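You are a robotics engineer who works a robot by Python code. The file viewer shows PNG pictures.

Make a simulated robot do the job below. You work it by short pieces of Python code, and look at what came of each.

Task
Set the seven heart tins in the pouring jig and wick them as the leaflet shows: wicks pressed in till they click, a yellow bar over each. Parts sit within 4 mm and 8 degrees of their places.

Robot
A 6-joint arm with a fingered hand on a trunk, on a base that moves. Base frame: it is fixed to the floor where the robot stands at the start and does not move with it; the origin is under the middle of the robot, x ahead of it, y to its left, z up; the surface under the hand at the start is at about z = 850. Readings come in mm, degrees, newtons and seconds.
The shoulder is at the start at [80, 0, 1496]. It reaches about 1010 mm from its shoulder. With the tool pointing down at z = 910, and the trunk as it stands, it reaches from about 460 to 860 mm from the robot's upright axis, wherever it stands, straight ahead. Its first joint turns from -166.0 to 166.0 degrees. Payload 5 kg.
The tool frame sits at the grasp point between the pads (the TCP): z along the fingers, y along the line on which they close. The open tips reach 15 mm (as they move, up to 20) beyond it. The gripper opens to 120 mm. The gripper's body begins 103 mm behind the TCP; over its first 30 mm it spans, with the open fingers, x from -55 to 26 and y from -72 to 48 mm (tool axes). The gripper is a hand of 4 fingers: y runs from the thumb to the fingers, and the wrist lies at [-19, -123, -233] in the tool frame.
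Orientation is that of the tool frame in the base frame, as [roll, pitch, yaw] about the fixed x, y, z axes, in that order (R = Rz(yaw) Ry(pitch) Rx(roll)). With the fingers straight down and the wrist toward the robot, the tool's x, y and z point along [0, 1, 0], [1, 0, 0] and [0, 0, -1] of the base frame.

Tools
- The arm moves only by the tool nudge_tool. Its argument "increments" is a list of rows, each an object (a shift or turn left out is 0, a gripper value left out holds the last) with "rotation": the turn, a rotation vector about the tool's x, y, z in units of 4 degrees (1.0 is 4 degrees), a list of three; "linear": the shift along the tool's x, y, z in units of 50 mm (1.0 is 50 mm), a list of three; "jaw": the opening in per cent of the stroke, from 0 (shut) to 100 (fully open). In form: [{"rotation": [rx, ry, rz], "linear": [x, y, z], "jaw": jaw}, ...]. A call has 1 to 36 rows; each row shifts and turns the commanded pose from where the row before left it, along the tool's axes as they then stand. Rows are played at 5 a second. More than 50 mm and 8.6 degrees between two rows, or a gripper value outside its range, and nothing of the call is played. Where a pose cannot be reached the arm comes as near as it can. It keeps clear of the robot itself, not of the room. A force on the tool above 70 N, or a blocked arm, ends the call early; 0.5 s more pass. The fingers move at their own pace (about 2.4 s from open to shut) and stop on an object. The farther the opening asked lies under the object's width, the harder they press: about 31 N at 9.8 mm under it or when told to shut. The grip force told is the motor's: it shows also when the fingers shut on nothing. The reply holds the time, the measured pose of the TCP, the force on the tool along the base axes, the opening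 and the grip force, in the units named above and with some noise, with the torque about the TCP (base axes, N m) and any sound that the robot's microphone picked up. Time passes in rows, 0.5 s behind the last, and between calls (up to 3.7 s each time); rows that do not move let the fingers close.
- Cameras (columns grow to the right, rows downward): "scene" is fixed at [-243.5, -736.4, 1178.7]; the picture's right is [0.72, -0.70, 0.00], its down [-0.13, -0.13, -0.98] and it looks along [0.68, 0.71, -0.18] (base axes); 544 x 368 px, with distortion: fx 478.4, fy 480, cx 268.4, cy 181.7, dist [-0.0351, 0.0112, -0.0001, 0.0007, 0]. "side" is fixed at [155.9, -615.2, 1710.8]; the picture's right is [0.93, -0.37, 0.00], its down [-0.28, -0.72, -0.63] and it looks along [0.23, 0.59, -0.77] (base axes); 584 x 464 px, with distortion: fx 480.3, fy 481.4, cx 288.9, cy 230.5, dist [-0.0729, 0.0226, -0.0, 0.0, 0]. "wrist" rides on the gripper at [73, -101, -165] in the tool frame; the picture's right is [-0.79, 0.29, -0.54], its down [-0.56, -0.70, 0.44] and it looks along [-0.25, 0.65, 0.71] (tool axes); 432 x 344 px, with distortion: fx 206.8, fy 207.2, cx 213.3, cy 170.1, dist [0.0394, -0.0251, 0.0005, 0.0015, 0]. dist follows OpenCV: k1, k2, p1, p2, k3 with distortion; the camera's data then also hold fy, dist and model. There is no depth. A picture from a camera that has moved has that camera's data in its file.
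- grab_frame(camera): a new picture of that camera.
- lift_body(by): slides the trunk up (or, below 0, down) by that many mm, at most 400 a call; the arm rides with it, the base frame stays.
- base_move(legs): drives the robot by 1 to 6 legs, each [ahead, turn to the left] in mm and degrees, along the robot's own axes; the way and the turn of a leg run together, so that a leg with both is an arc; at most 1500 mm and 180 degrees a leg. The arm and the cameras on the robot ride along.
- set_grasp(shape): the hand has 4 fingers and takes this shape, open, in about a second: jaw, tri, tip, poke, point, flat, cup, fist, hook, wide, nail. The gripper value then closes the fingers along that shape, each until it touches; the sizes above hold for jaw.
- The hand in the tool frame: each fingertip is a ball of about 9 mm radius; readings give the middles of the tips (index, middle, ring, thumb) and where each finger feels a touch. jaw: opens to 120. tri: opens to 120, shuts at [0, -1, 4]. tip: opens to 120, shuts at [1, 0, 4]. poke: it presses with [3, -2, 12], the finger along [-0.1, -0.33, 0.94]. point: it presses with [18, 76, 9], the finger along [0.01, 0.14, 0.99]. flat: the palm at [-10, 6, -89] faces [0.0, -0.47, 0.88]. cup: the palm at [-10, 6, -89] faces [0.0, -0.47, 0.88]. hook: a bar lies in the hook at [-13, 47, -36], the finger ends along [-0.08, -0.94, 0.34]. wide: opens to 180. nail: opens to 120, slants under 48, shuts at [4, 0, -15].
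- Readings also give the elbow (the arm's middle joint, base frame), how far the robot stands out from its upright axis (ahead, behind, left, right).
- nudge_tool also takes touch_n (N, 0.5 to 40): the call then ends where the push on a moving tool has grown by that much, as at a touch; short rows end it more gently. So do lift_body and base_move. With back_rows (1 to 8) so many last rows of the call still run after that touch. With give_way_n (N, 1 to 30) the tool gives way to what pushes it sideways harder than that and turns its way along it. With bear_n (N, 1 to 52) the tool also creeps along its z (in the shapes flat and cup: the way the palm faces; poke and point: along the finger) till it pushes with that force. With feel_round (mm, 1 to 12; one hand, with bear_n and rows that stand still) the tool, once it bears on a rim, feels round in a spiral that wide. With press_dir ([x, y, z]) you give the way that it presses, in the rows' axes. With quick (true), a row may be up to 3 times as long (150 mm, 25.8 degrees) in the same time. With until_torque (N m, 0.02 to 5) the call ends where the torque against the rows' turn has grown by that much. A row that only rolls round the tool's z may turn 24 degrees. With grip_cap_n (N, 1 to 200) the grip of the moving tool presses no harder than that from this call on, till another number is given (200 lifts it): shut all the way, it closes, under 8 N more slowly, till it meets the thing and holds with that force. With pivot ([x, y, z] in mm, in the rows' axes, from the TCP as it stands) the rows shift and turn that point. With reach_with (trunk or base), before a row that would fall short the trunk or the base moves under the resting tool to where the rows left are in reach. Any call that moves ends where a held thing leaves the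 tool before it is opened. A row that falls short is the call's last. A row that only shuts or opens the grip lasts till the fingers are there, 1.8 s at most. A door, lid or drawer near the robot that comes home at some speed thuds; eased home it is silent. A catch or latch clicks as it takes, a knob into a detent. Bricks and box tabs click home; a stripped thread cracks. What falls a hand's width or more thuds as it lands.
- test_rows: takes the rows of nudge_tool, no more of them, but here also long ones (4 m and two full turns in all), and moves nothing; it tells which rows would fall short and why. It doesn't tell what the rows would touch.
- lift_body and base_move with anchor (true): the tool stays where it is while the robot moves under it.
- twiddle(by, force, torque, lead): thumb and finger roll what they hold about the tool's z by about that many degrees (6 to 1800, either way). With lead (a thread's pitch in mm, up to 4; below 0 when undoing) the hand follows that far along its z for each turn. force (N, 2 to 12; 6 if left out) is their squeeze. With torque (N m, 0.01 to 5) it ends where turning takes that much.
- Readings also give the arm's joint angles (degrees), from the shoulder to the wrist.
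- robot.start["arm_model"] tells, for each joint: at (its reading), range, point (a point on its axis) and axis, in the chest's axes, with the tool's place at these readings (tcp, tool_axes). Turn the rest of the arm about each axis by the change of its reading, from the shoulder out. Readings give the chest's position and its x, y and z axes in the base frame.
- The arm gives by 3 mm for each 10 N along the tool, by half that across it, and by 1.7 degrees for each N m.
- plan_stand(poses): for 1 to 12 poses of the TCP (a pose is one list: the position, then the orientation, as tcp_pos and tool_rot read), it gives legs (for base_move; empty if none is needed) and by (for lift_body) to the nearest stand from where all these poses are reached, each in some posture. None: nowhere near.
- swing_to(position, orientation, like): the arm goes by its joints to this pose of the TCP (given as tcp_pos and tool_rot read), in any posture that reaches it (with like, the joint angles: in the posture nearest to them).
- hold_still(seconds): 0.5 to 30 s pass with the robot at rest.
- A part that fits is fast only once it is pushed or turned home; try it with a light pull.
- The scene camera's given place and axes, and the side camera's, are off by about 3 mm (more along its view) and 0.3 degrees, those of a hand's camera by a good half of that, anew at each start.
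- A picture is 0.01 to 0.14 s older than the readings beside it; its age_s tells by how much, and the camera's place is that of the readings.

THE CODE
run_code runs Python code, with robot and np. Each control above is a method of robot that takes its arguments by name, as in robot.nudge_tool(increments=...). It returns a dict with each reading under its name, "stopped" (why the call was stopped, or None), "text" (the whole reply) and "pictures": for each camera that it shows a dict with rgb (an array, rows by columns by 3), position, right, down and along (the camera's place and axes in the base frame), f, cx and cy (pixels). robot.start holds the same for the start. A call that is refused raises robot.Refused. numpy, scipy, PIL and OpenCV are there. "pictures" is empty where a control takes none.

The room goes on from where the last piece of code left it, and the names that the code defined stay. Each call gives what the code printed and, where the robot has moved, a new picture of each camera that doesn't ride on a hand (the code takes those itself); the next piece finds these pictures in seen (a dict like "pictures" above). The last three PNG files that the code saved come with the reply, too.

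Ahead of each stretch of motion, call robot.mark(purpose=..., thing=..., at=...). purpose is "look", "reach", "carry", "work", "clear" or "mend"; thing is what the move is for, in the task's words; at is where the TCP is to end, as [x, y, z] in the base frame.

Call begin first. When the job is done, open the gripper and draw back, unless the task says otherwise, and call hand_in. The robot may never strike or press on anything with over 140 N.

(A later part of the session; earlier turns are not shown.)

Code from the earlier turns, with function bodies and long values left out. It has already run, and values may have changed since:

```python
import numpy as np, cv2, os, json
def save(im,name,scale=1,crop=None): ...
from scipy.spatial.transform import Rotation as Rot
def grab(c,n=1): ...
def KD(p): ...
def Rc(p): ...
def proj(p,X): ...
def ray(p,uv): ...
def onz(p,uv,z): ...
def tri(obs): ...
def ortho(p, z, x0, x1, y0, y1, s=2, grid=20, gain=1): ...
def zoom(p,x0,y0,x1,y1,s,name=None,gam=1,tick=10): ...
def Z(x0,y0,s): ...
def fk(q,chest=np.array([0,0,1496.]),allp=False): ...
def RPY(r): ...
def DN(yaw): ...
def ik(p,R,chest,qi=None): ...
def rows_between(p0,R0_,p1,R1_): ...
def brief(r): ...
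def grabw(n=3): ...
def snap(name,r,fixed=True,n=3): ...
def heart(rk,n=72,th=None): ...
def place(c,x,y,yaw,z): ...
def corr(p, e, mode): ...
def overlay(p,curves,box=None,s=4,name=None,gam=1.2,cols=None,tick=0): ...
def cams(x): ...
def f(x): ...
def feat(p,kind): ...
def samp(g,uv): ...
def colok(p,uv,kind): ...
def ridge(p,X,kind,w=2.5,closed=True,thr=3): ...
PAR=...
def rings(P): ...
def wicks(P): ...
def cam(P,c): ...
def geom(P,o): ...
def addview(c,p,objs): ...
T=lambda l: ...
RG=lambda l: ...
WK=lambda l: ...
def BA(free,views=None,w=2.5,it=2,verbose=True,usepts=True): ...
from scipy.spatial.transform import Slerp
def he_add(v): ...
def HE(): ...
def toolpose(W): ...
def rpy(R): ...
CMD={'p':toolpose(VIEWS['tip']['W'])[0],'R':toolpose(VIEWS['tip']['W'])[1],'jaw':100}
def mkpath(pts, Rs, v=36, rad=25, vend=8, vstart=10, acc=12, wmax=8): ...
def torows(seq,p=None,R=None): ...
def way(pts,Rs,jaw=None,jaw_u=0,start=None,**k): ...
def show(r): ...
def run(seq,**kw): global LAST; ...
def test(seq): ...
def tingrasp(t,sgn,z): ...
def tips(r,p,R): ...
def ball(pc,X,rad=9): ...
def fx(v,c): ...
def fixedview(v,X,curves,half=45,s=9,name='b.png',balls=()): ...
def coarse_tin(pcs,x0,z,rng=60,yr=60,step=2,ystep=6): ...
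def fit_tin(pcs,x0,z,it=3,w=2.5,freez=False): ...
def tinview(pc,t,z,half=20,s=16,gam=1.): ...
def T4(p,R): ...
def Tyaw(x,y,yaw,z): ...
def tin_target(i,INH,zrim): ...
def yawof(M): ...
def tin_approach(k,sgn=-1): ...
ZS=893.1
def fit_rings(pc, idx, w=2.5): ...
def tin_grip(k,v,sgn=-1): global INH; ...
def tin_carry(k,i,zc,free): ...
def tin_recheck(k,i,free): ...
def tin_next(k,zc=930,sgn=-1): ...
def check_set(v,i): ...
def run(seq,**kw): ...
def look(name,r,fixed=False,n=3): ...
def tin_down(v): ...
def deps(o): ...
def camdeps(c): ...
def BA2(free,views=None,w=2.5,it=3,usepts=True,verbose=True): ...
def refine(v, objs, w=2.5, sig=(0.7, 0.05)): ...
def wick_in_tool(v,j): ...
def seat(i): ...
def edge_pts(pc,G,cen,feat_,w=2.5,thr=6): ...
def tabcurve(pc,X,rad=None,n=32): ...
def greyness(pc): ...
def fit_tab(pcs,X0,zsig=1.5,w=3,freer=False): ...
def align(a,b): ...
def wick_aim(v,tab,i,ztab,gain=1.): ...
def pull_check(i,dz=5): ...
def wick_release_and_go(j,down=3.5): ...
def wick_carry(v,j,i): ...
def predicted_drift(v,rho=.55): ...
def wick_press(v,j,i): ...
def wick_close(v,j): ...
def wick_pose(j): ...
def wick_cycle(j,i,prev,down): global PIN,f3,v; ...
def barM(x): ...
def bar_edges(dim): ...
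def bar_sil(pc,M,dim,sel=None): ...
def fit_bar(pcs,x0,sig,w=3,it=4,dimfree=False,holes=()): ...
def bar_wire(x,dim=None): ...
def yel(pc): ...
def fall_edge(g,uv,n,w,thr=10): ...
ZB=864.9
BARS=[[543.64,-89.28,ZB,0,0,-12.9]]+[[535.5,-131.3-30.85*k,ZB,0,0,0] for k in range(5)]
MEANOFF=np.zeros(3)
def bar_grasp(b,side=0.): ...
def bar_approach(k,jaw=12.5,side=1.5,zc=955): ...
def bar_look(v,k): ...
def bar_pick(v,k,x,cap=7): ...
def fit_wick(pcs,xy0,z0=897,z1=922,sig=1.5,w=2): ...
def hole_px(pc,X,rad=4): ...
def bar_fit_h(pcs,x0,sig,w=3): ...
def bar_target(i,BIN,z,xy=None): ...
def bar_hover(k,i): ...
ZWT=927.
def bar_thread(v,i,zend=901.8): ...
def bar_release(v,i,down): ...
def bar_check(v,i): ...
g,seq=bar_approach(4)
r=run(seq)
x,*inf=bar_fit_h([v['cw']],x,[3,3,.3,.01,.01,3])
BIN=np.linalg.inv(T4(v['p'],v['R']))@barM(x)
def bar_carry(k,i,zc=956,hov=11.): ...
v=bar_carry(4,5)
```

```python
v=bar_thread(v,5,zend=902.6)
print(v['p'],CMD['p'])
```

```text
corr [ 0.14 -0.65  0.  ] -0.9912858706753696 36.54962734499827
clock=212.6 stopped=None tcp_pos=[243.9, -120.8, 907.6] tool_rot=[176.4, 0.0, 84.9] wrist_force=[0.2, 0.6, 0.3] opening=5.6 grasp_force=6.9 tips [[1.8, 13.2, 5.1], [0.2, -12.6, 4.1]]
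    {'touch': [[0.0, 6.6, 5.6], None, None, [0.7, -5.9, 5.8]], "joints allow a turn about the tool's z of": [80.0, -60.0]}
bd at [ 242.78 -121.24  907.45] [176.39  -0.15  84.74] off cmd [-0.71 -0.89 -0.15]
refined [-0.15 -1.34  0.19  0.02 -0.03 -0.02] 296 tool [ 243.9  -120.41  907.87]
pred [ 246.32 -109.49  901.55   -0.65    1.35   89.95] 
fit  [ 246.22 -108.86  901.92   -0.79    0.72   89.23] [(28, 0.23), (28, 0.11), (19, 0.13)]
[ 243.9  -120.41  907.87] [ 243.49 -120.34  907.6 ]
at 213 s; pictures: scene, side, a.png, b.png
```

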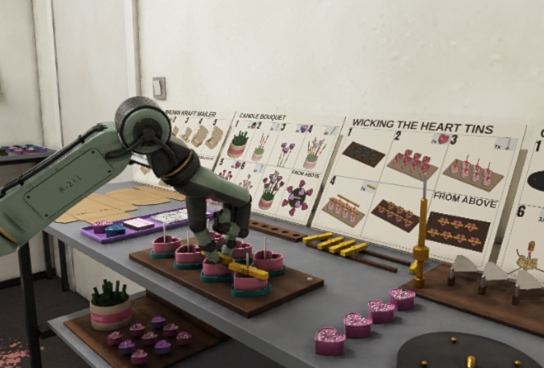

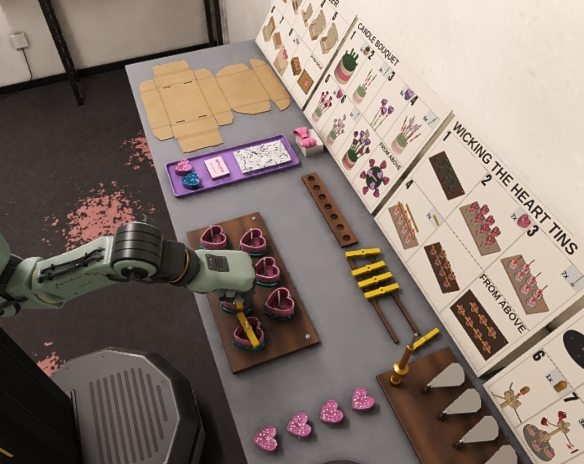

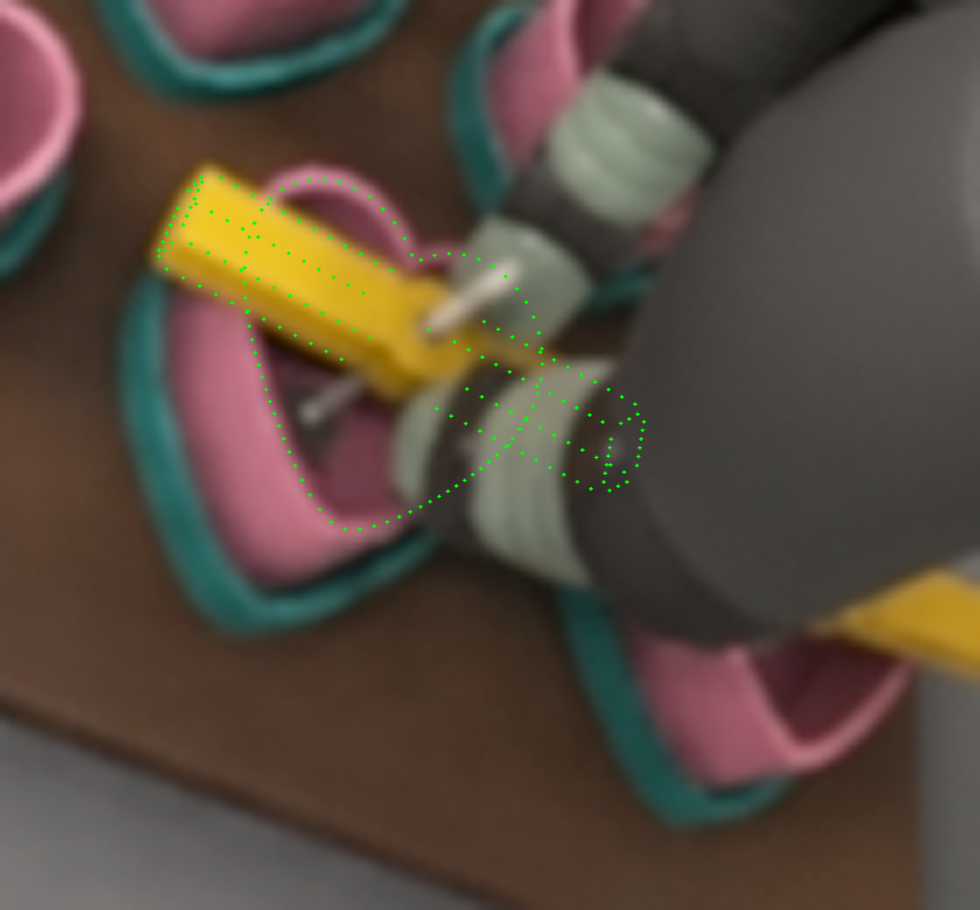

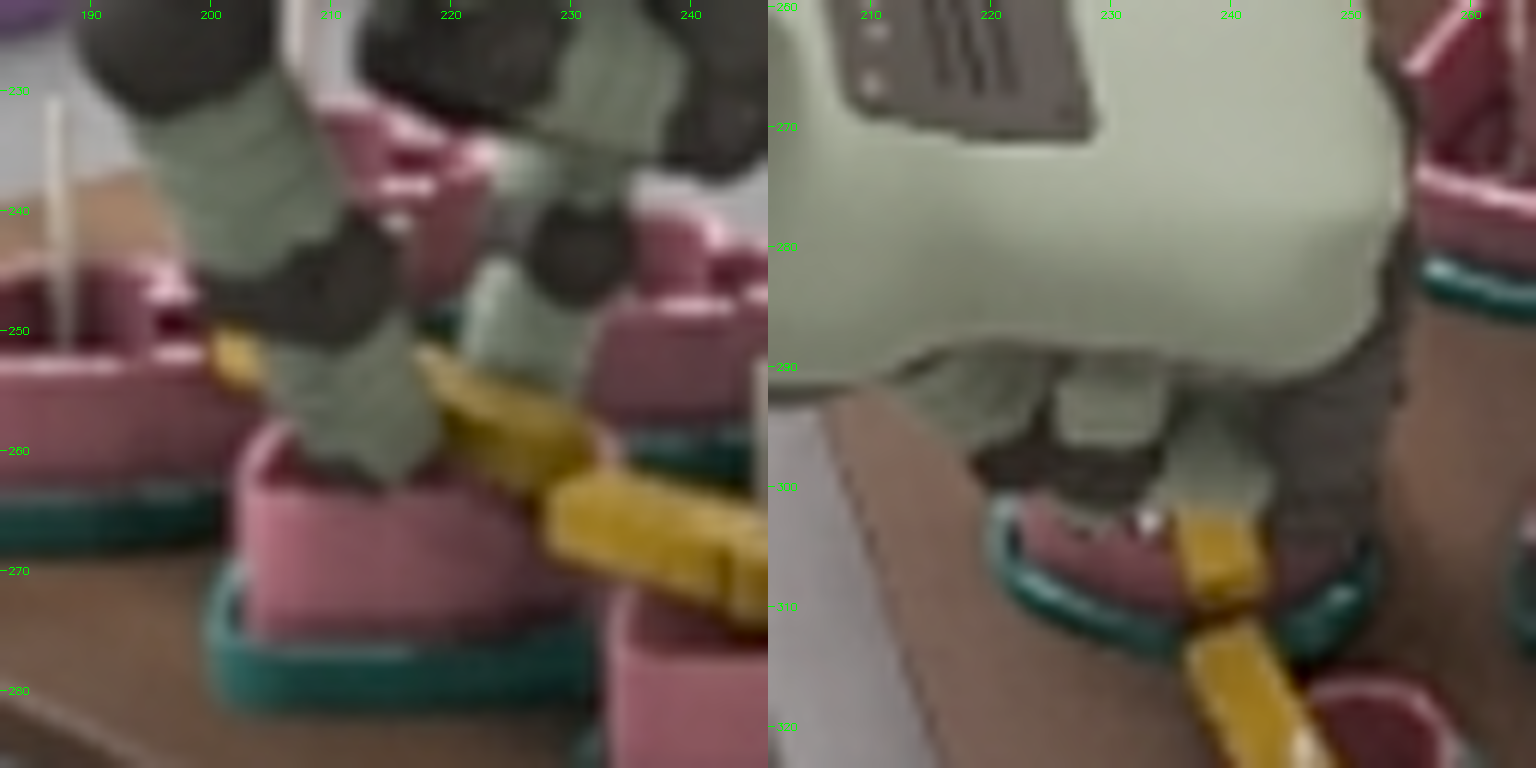

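```python
def bar_release(v,i,up=0.,jaw=15.5):
    robot.mark(purpose='clear',thing='yellow bar',at=[float(CMD['p'][0]),float(CMD['p'][1]),955.])
    r=run([(CMD['p']+[0,0,up],CMD['R'],jaw)])
    w_=look('br',r,True); w_=refine(w_,[('set',k) for k in range(7) if k!=i])
    x,info=fit_bar([w_['cw'],fx(w_,'S'),fx(w_,'D')],np.r_[seat(i),898,0,0,v['bar'][5]],[2,2,2,3,3,5],w=3); print('released',x,info); w_['bar']=x
    overlay(w_['cw'],[bar_wire(x),geom(PAR,('set',i))],(140,160,280,290),7,'a.png'); fixedview(w_,x[:3],[],half=32,s=12)
    return w_
v=bar_release(v,5,up=1.2)
```

```text
clock=213.2 stopped=None tcp_pos=[243.7, -119.2, 908.2] tool_rot=[176.2, -0.1, 84.9] wrist_force=[-0.1, -0.3, -0.1] opening=7.6 grasp_force=0.1 tips [[2.0, 14.7, 4.8], [-0.2, -13.7, 4.1]]
    {'touch': [[1.5, 7.5, 4.6], None, None, [0.8, -5.5, 4.4]], "joints allow a turn about the tool's z of": [80.0, -60.0]}
br at [ 243.54 -120.32  909.42] [176.29  -0.06  84.83] off cmd [0.05 0.03 0.62]
refined [-0.11 -0.04  0.66 -0.04 -0.02  0.02] 297 tool [ 243.85 -120.39  908.83]
released [ 246.   -110.04  898.2     0.61   -0.78   87.21] [(22, 0.34), (21, 0.21), (15, 0.05)]
at 214 s; pictures: scene, side, a.png, b.png
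```

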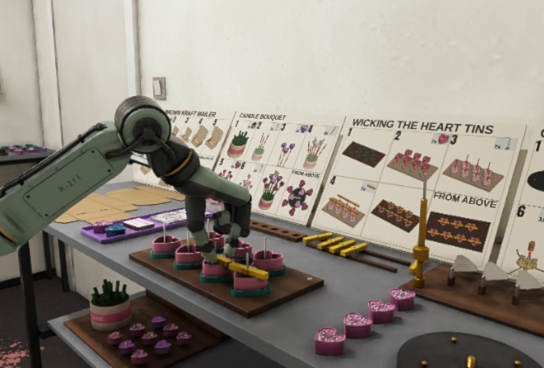

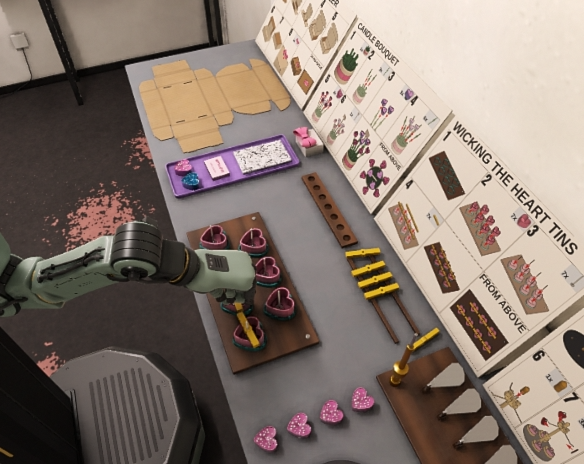

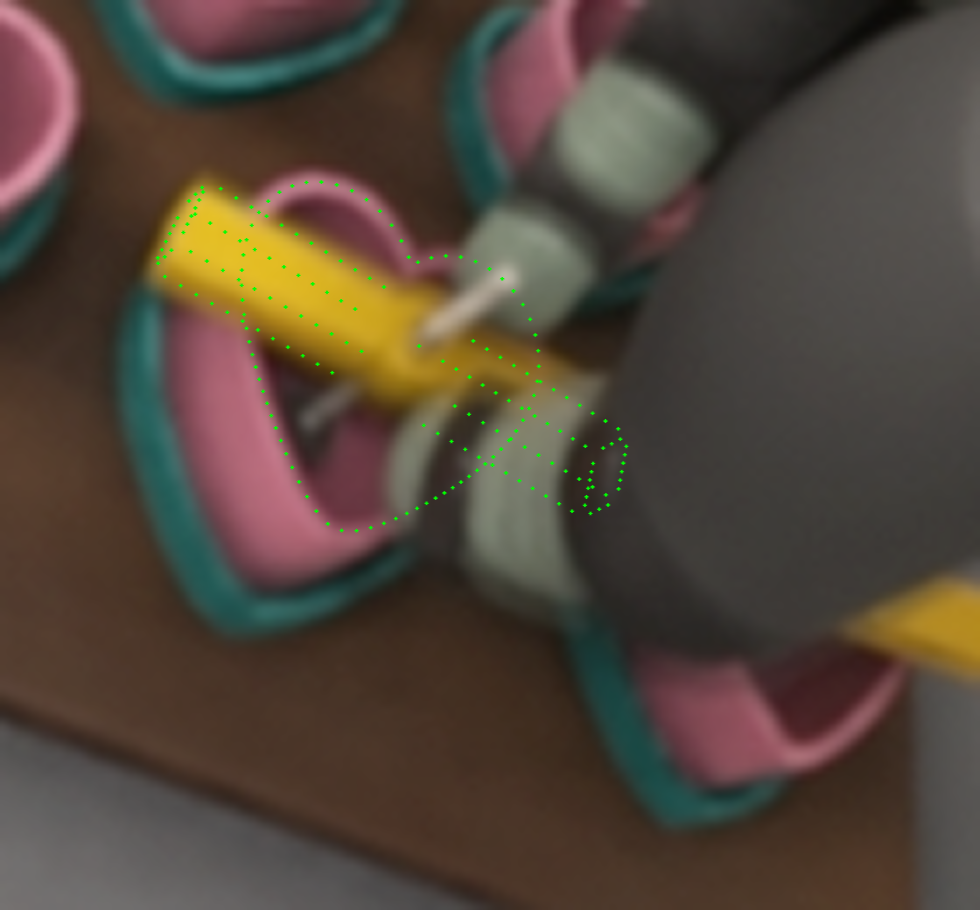

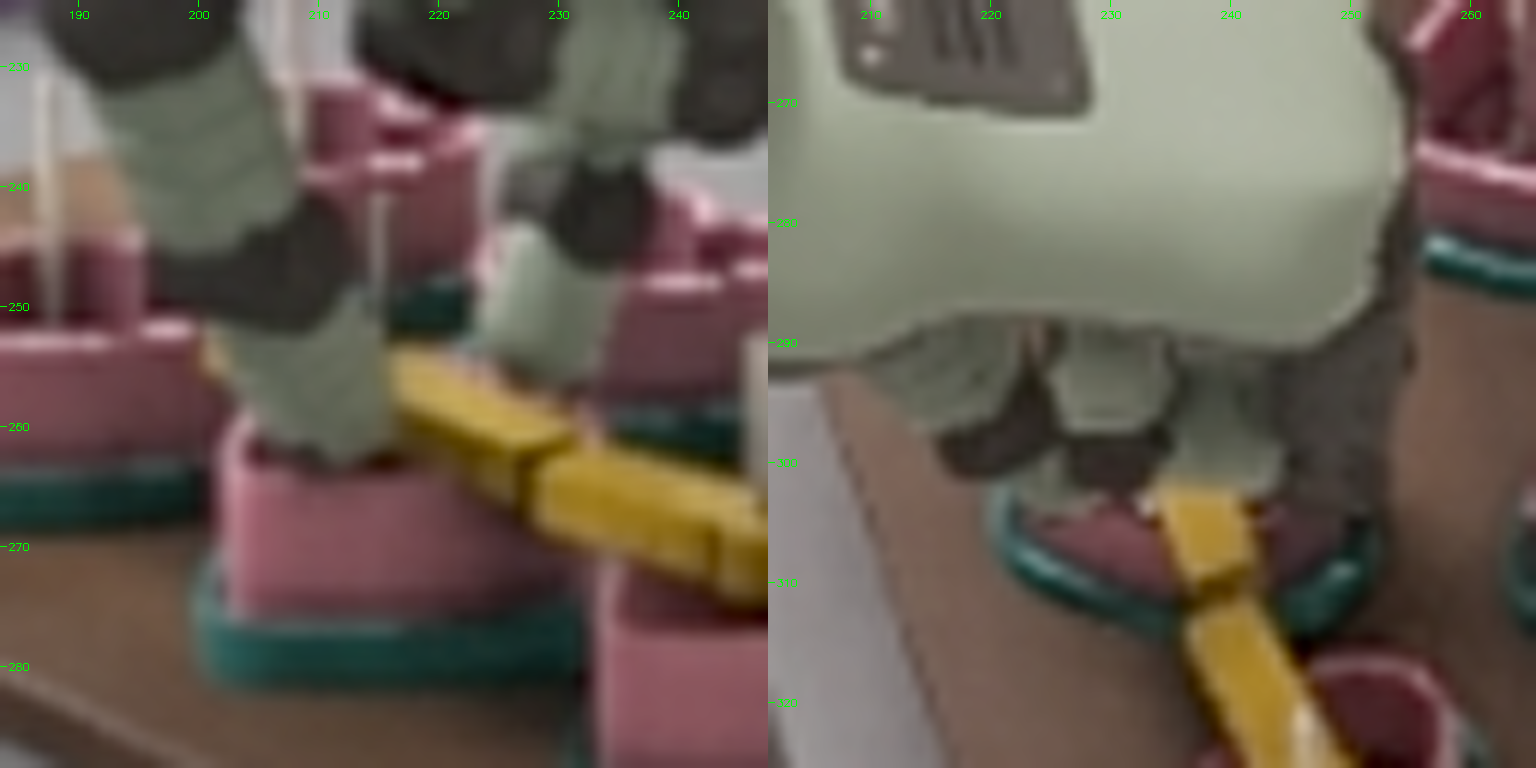

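```python
g,seq=bar_approach(3)
robot.mark(purpose='reach',thing='yellow bar',at=[float(a) for a in g])
r=run(seq); v=look('b3',r,True)
bar_check(v,5); bar_check(v,6)
x,info=bar_look(v,3)
overlay(v['cw'],[bar_wire(x)],(120,140,280,290),6,'a.png')
fixedview(v,np.r_[246,-150,898],[],half=45,s=9,name='c.png')
```

```text
clock=217.3 stopped=None tcp_pos=[524.9, -193.3, 890.8] tool_rot=[176.3, 0.2, -0.1] wrist_force=[0.1, 0.3, -0.2] opening=13.0 grasp_force=0.0 tips [[2.2, 17.1, 5.9], [0.0, -17.7, 3.8]]
    {"joints allow a turn about the tool's z of": [20.0, -160.0]}
b3 at [ 524.69 -192.72  890.21] [176.4    0.24  -0.23] off cmd [0.09 2.12 1.38]
placed bar 5 [ 245.6  -110.82  897.97    0.87   -0.35   88.45] [(56, 0.1), (57, 0.09)] tin (array([ 244.45, -109.57,   -1.31,  893.12]), 76, 0.07)
placed bar 6 [ 246.03 -191.28  898.11   -1.41    0.09   96.42] [(55, 0.1), (55, 0.11)] tin (array([ 244.6 , -191.12,   -1.18,  892.63]), 82, 0.07)
bar 3 [ 534.29 -190.6   864.9     0.     -0.     -1.61] [(34, 0.09)] expected [535.5, -193.0]
at 217 s; pictures: scene, side, a.png, c.png
```

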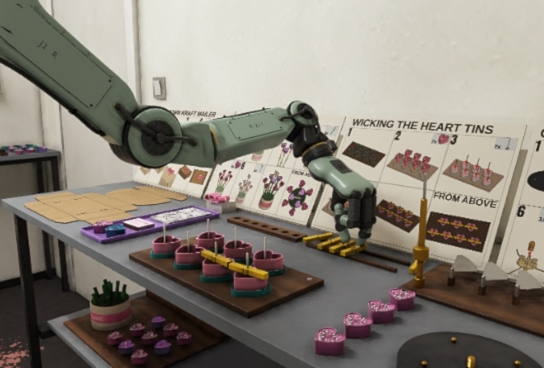

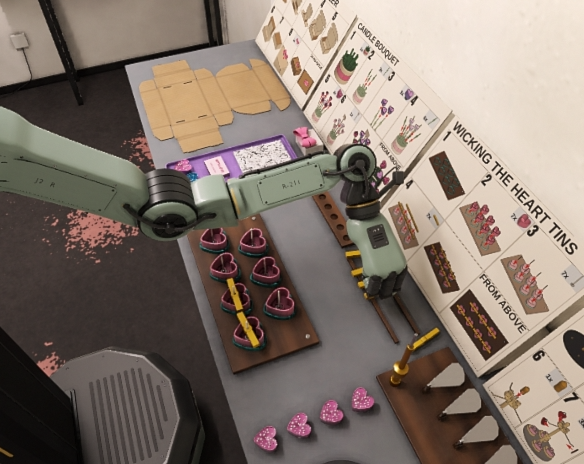

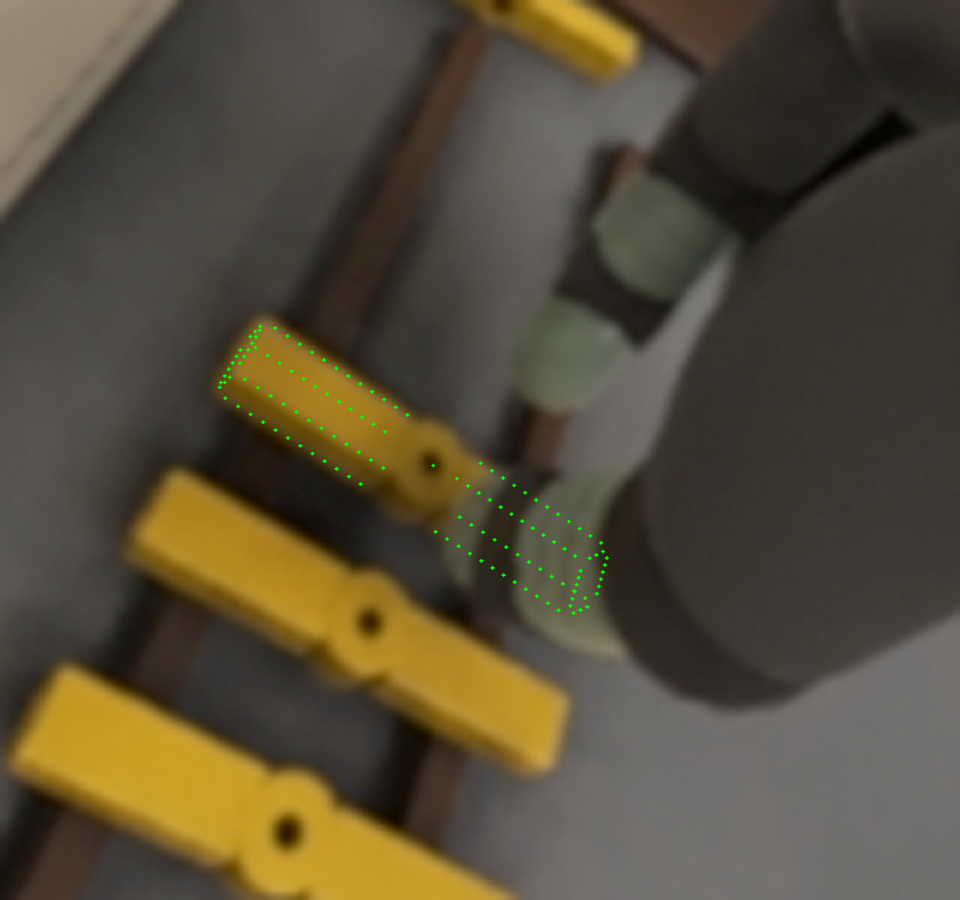

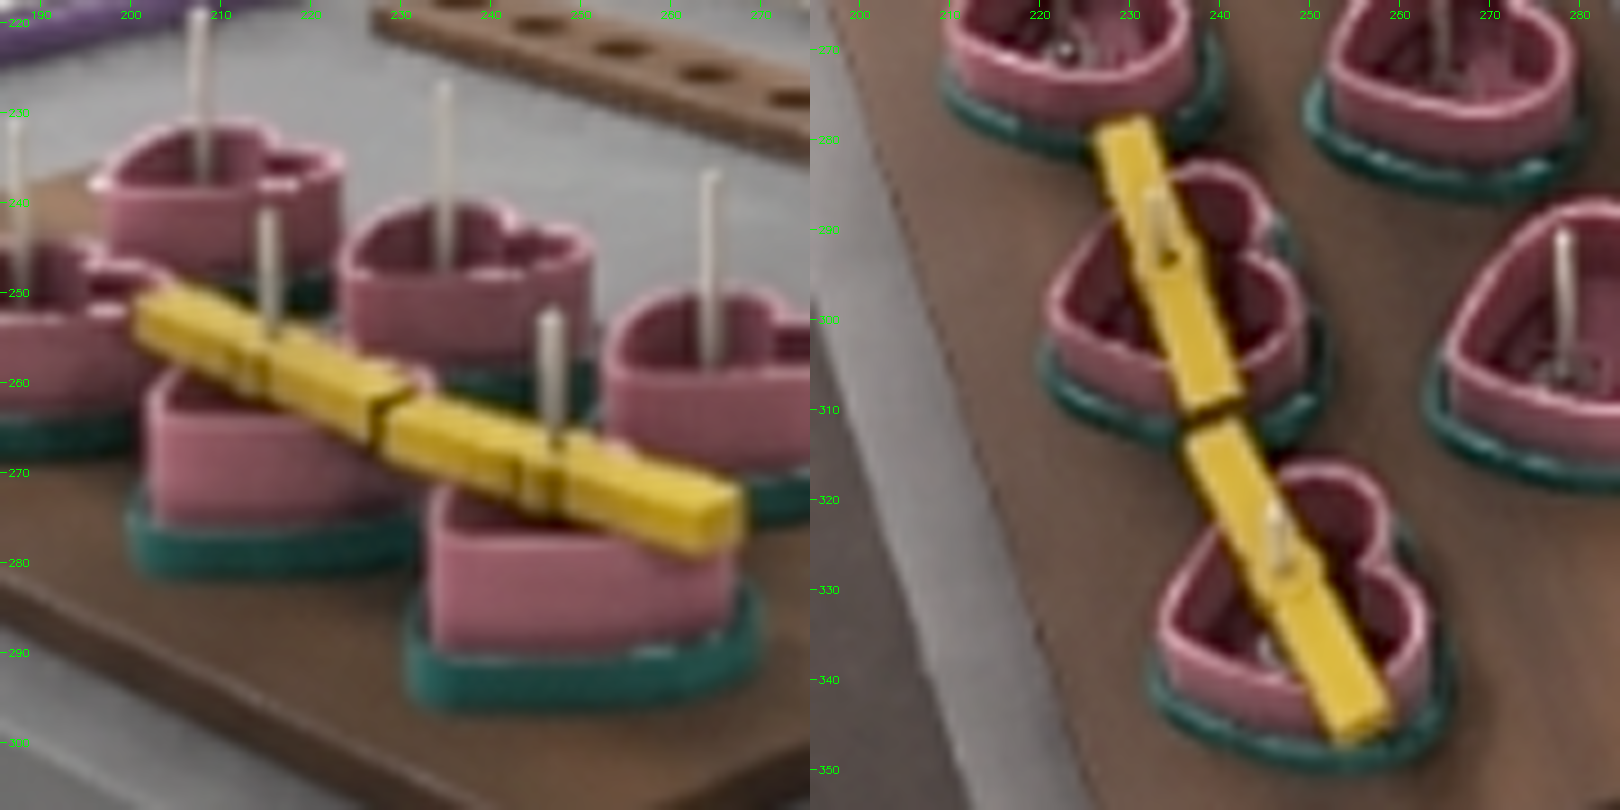

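```python
def pick_and_measure(v,k,x):
    global BIN
    v=bar_pick(v,k,x)
    x,info=bar_look(v,k)
    x,*inf=bar_fit_h([v['cw']],x,[3,3,.3,.01,.01,3]); print(x,inf)
    BIN=np.linalg.inv(T4(v['p'],v['R']))@barM(x); print('BIN',BIN[:3,3],rpy(BIN[:3,:3]))
    t=LAST.get('touch'); assert t and t[0] is not None and t[3] is not None and inf[1]>5 and 7<BIN[0,3]<14
    return v,x
v,x=pick_and_measure(v,3,x)
v=bar_carry(3,4)
```

```text
to [ 523.3 -193.2  869. ]
clock=218.6 stopped=None tcp_pos=[523.8, -193.5, 868.1] tool_rot=[176.4, 0.1, -1.6] wrist_force=[0.3, 0.1, 0.4] opening=13.0 grasp_force=0.1 tips [[2.2, 17.1, 5.9], [0.0, -17.7, 3.8]]
    {"joints allow a turn about the tool's z of": [20.0, -160.0]}
clock=219.3 stopped=None tcp_pos=[523.6, -192.0, 869.4] tool_rot=[176.3, 0.0, -1.6] wrist_force=[0.5, -1.2, 1.3] opening=0.3 grasp_force=5.7 tips [[2.3, 12.0, 7.1], [-0.3, -15.7, 4.0]]
    {'touch': [[1.9, 4.7, 5.8], None, None, [0.5, -7.3, 5.9]], "joints allow a turn about the tool's z of": [20.0, -160.0]}
bc3 at [ 524.17 -192.67  869.94] [176.37   0.15  -1.62] off cmd [ 0.84 -0.47  0.93]
bar 3 [ 534.11 -193.19  864.92    0.      0.      0.47] [(34, 0.11)] expected [535.5, -193.0]
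[ 534.31 -193.39  864.89    0.      0.      0.81] [[(35, 0.14)], 48.6, array([0.09, 0.21])]
BIN [10.17  0.11  5.04] [-176.38    0.31   -2.42]
clock=223.2 stopped=None tcp_pos=[242.4, -38.3, 942.5] tool_rot=[176.6, 0.2, 87.3] wrist_force=[-0.7, -0.8, -0.2] opening=4.5 grasp_force=6.7 tips [[1.9, 11.1, 5.4], [0.0, -14.2, 3.6]]
    {'touch': [[1.4, 4.6, 4.9], None, None, [-0.5, -6.8, 3.8]], "joints allow a turn about the tool's z of": [60.0, -60.0]}
bp3 at [242.59 -37.89 944.37] [176.55   0.07  87.46] off cmd [-0.72 -0.15  1.32]
refined [ 0.78  0.64 -0.03 -0.04  0.01 -0.04] 299 tool [242.18 -38.96 944.49]
pred [243.04 -28.83 939.45   0.21  -0.05  89.9 ] 
fit  [242.49 -28.27 939.62  -0.71   1.15  91.85] [[(33, 0.12), (37, 0.14), (27, 0.16)], 83.9, array([-0.04, -0.1 ])]
wick [244.39 -27.45] [12, 12] seat [244.17 -27.61]
at 223 s; pictures: scene, side, a.png, b.png
```

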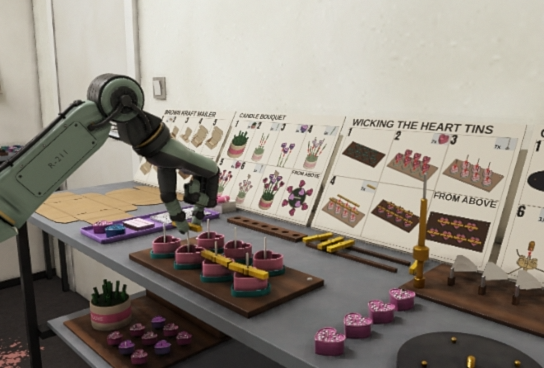

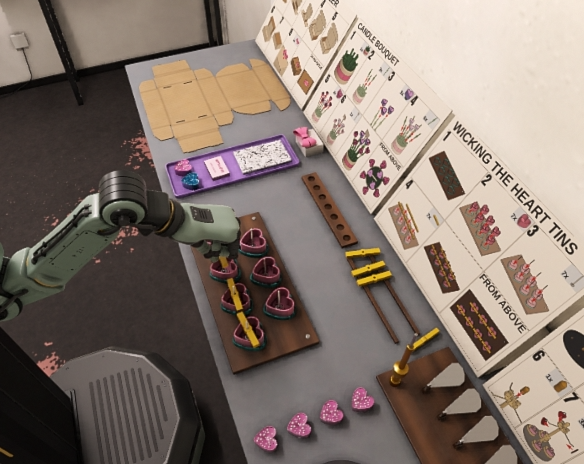

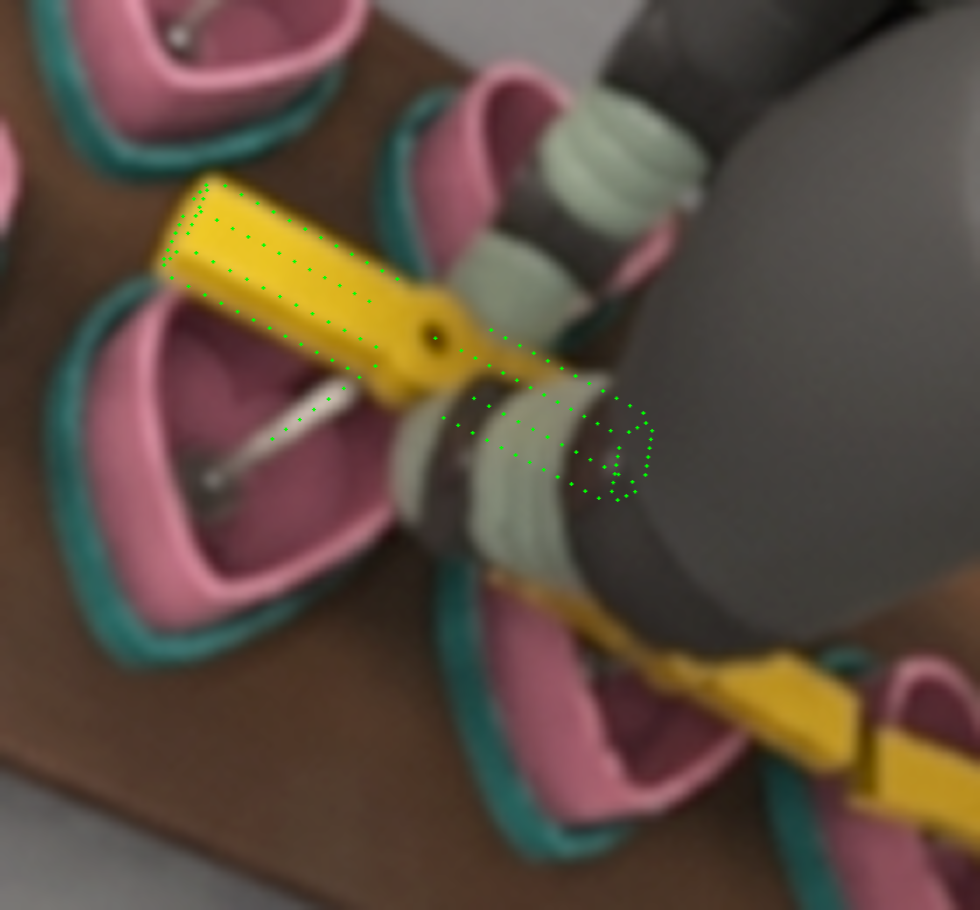

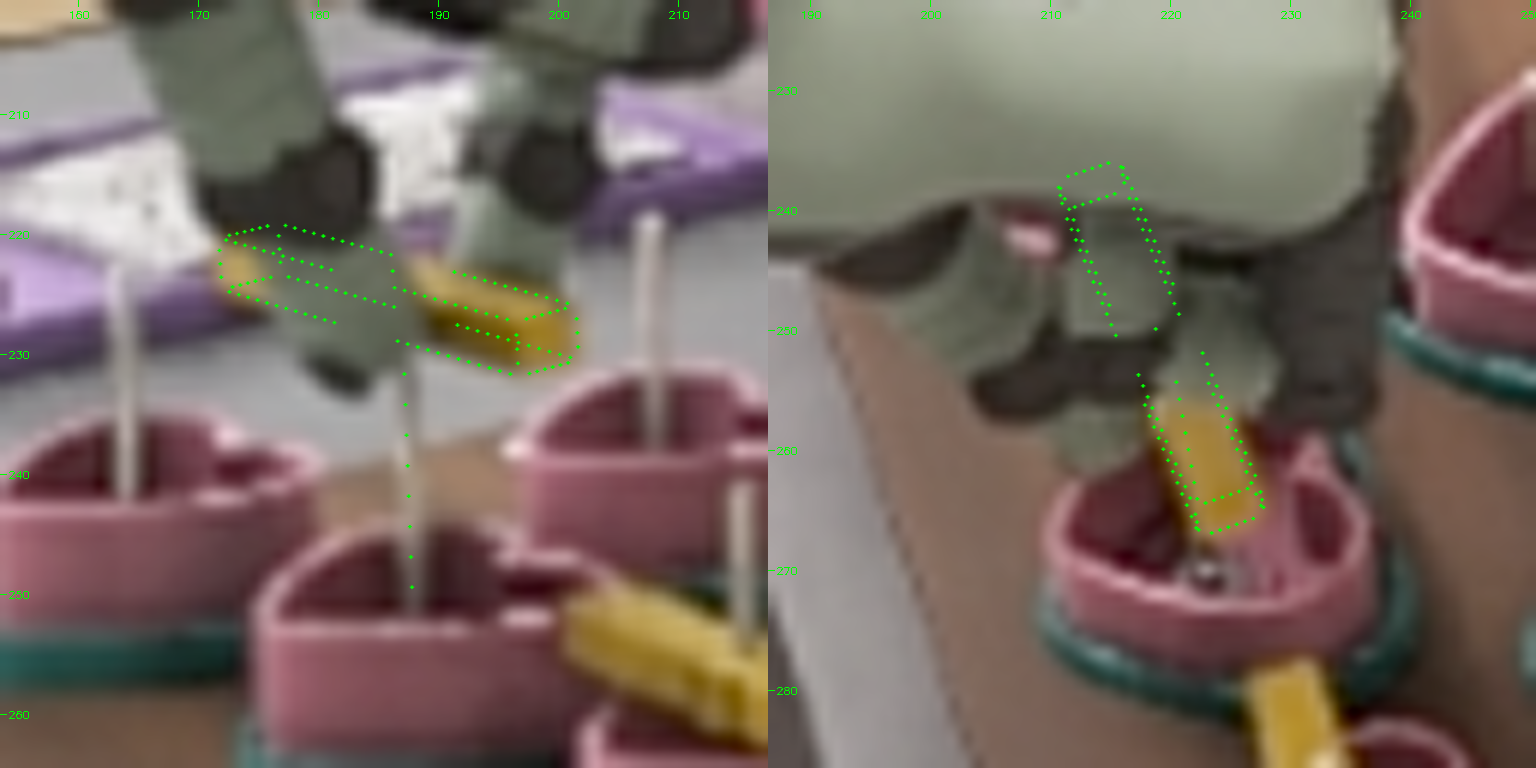

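```python
def zend_for(v,zt=909.2): return v['bar'][2]-((v['p'][2]*.4+CMD['p'][2]*.6)-zt)
v=bar_thread(v,4,zend=zend_for(v))
print(v['p'],CMD['p'])
```

```text
corr [1.46 0.41 0.  ] -1.85082714471298 34.42793215652455
clock=225.4 stopped=None tcp_pos=[245.5, -38.0, 909.8] tool_rot=[176.7, 0.2, 86.0] wrist_force=[-0.1, 0.2, 0.1] opening=4.5 grasp_force=7.0 tips [[1.9, 11.1, 5.4], [0.0, -14.2, 3.6]]
    {'touch': [[2.6, 5.9, 5.2], None, None, [0.1, -6.0, 3.7]], "joints allow a turn about the tool's z of": [70.0, -70.0]}
bd at [243.41 -38.69 909.05] [176.68   0.24  85.87] off cmd [-1.01 -1.38  0.43]
refined [ 0.12 -1.85  0.68  0.02 -0.03  0.03] 238 tool [245.25 -37.92 909.5 ]
pred [245.85 -27.24 904.62  -0.62   1.22  90.25] 
fit  [245.42 -26.71 905.26  -1.66   0.76  91.2 ] [(31, 0.23), (29, 0.11), (24, 0.08)]
[245.25 -37.92 909.5 ] [244.42 -37.31 908.62]
at 225 s; pictures: scene, side, a.png, b.png
```

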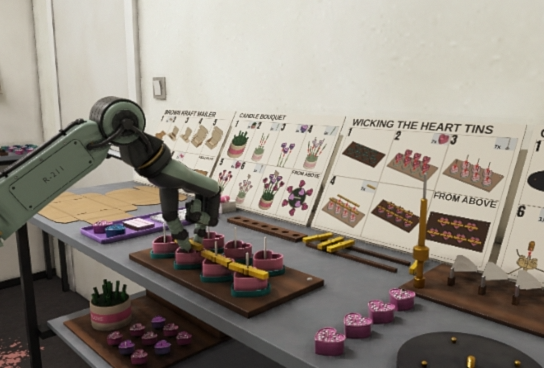

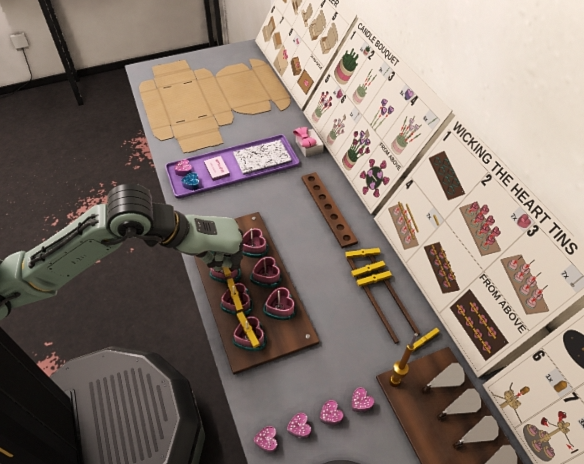

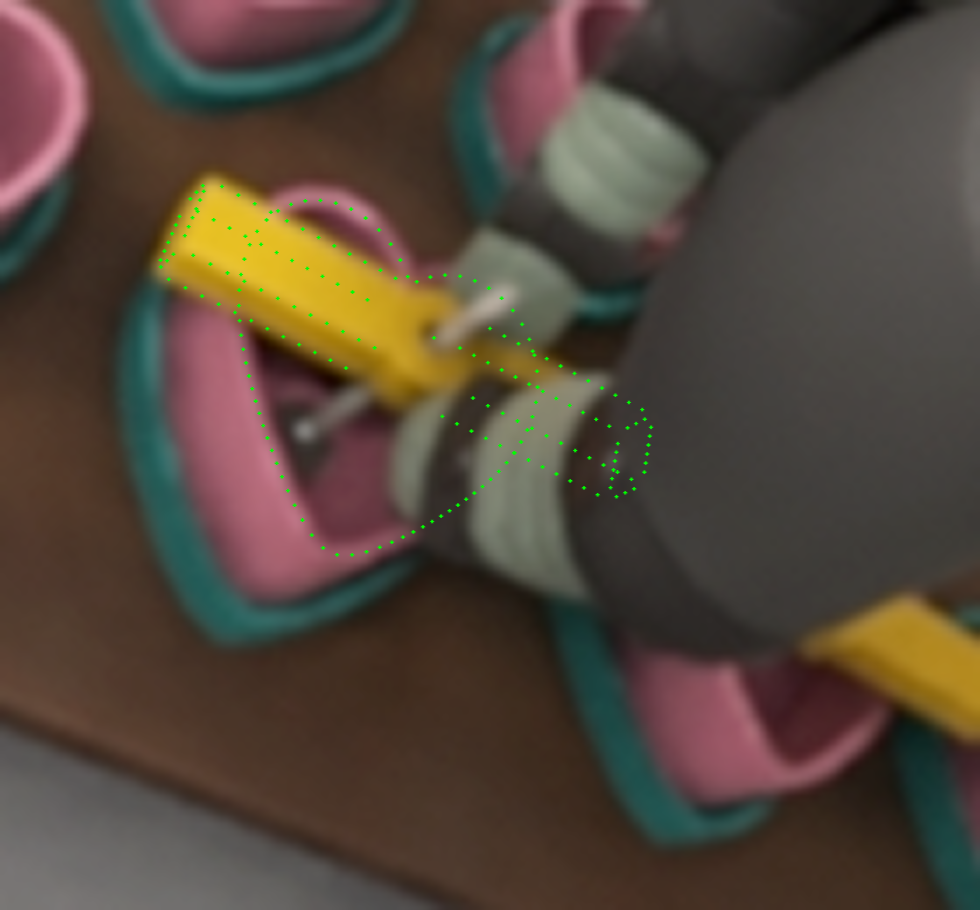

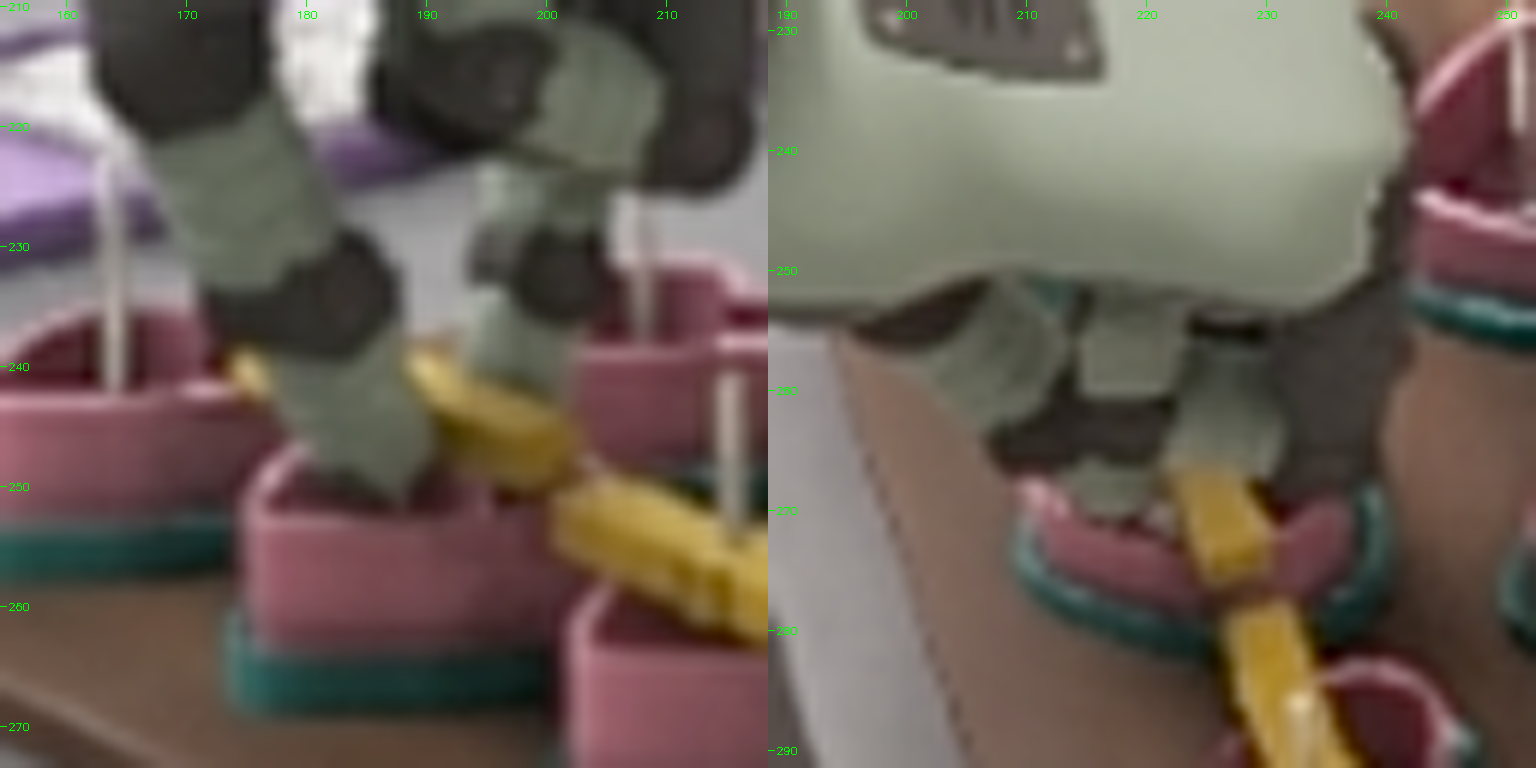

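```python
v=bar_release(v,4,up=0.)
```

```text
clock=226.9 stopped=None tcp_pos=[245.5, -38.0, 910.1] tool_rot=[176.6, 0.2, 85.8] wrist_force=[-0.5, 0.5, -0.2] opening=18.3 grasp_force=0.0 tips [[1.9, 18.6, 5.1], [-1.3, -20.3, 4.3]]
    {'mean force': [0.16, -0.13, -0.16], "joints allow a turn about the tool's z of": [70.0, -70.0]}
br at [243.45 -38.61 909.35] [176.63   0.24  85.86] off cmd [-0.97 -1.3   0.73]
refined [-0.1  -1.55  1.02  0.02 -0.03  0.04] 237 tool [245.24 -37.91 909.3 ]
released [245.33 -27.3  898.35   0.39  -0.68  90.16] [(34, 0.17), (25, 0.1), (18, 0.16)]
at 227 s; pictures: scene, side, a.png, b.png
```

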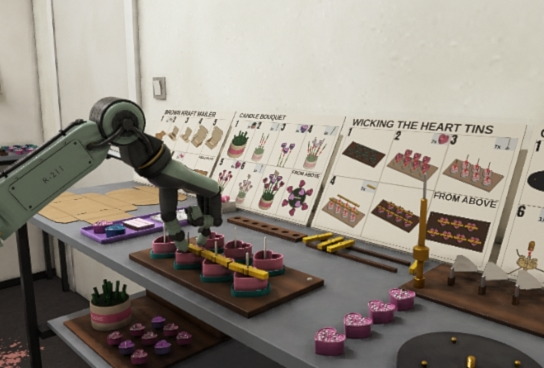

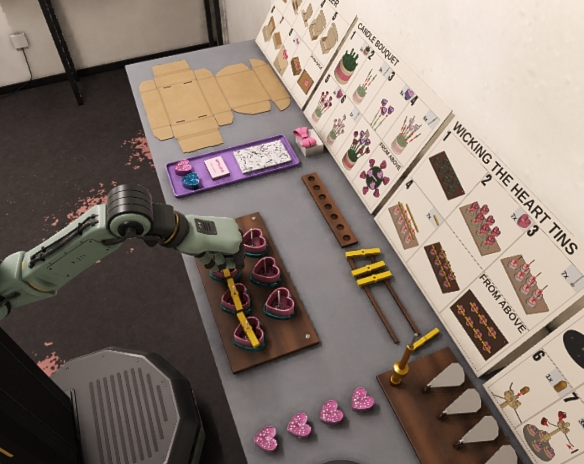

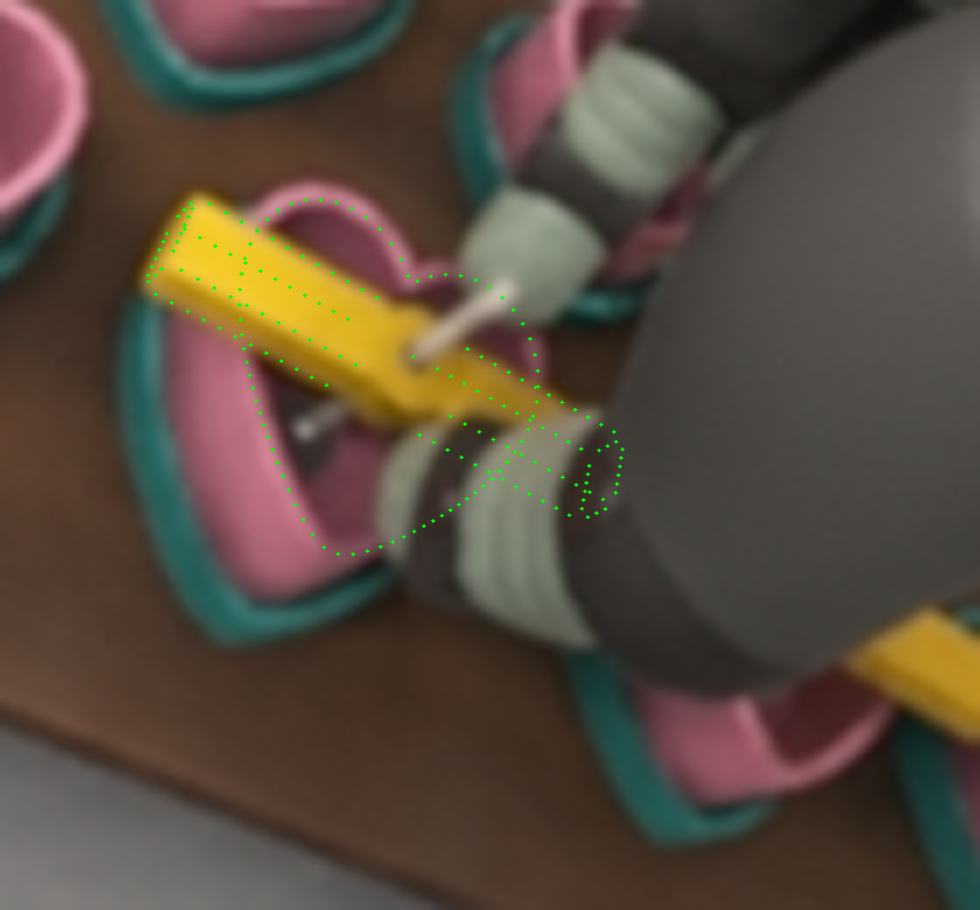

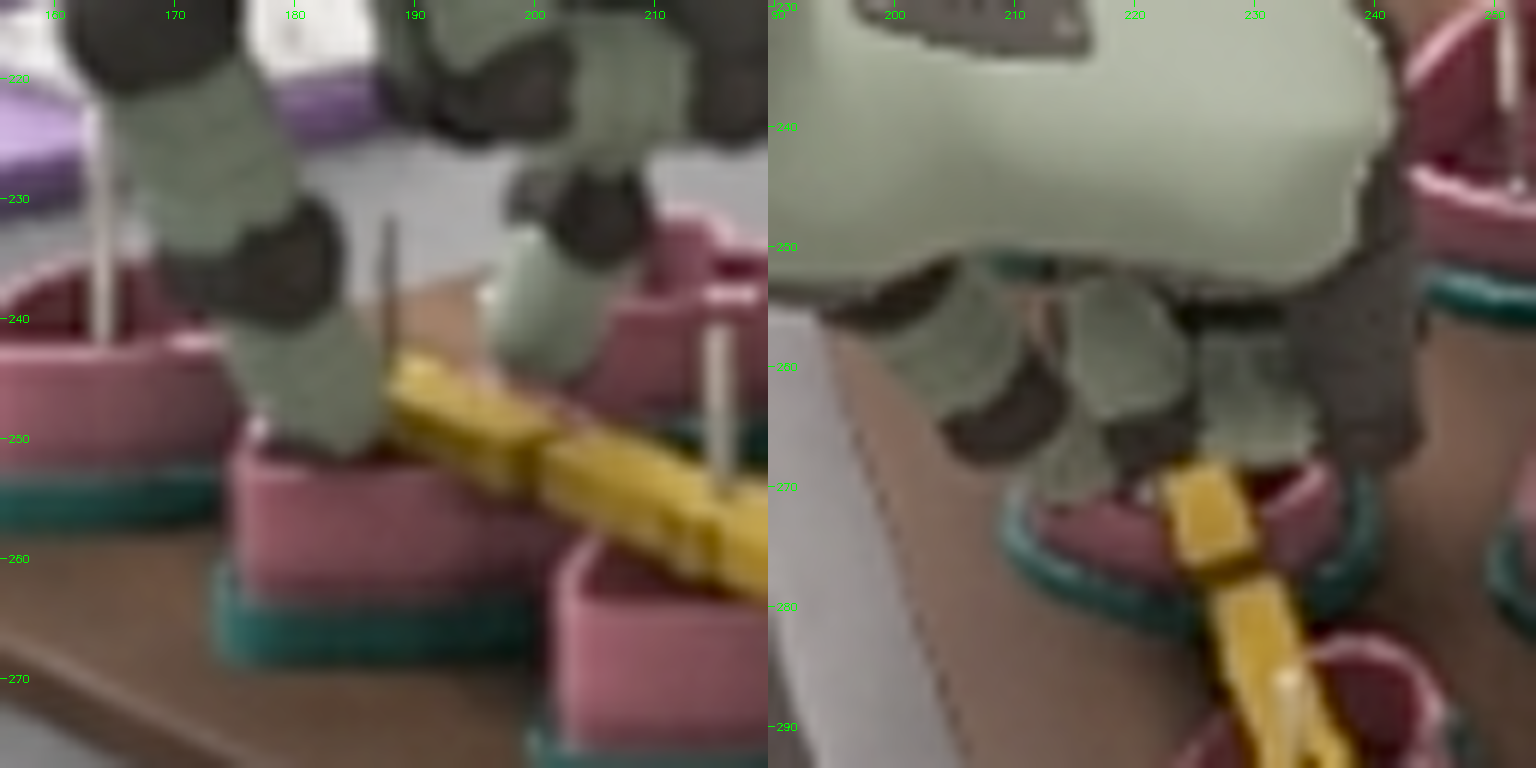

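```python
def go_next(k,i):
    g,seq=bar_approach(k)
    robot.mark(purpose='reach',thing='yellow bar',at=[float(a) for a in g])
    tr=robot.test_rows(increments=torows(seq))['text']; assert tr.startswith('every'),tr
    r=run(seq); assert r['stopped'] is None
    v=look('b%d'%k,r,True)
    bar_check(v,i)
    x,info=bar_look(v,k)
    overlay(v['cw'],[bar_wire(x)],(120,140,280,290),6,'a.png')
    return v,x
v,x=go_next(2,4)
```

```text
clock=230.6 stopped=None tcp_pos=[523.8, -166.4, 888.0] tool_rot=[176.1, 0.1, -0.2] wrist_force=[0.6, 0.7, 0.0] opening=14.8 grasp_force=0.1 tips [[2.4, 16.1, 4.9], [0.7, -19.3, 2.7]]
    {"joints allow a turn about the tool's z of": [20.0, -160.0]}
b2 at [ 526.71 -165.69  888.41] [176.11   0.05  -0.38] off cmd [ 2.11 -1.7  -0.42]
placed bar 4 [245.84 -28.39 898.13   0.9   -0.78  89.73] [(53, 0.11), (57, 0.12)] tin (array([244.66, -27.19,  -0.29, 892.8 ]), 77, 0.08)
bar 2 [ 536.25 -158.14  864.88    0.     -0.     -2.88] [(27, 0.12)] expected [535.5, -162.15]
at 231 s; pictures: scene, side, c.png, a.png
```

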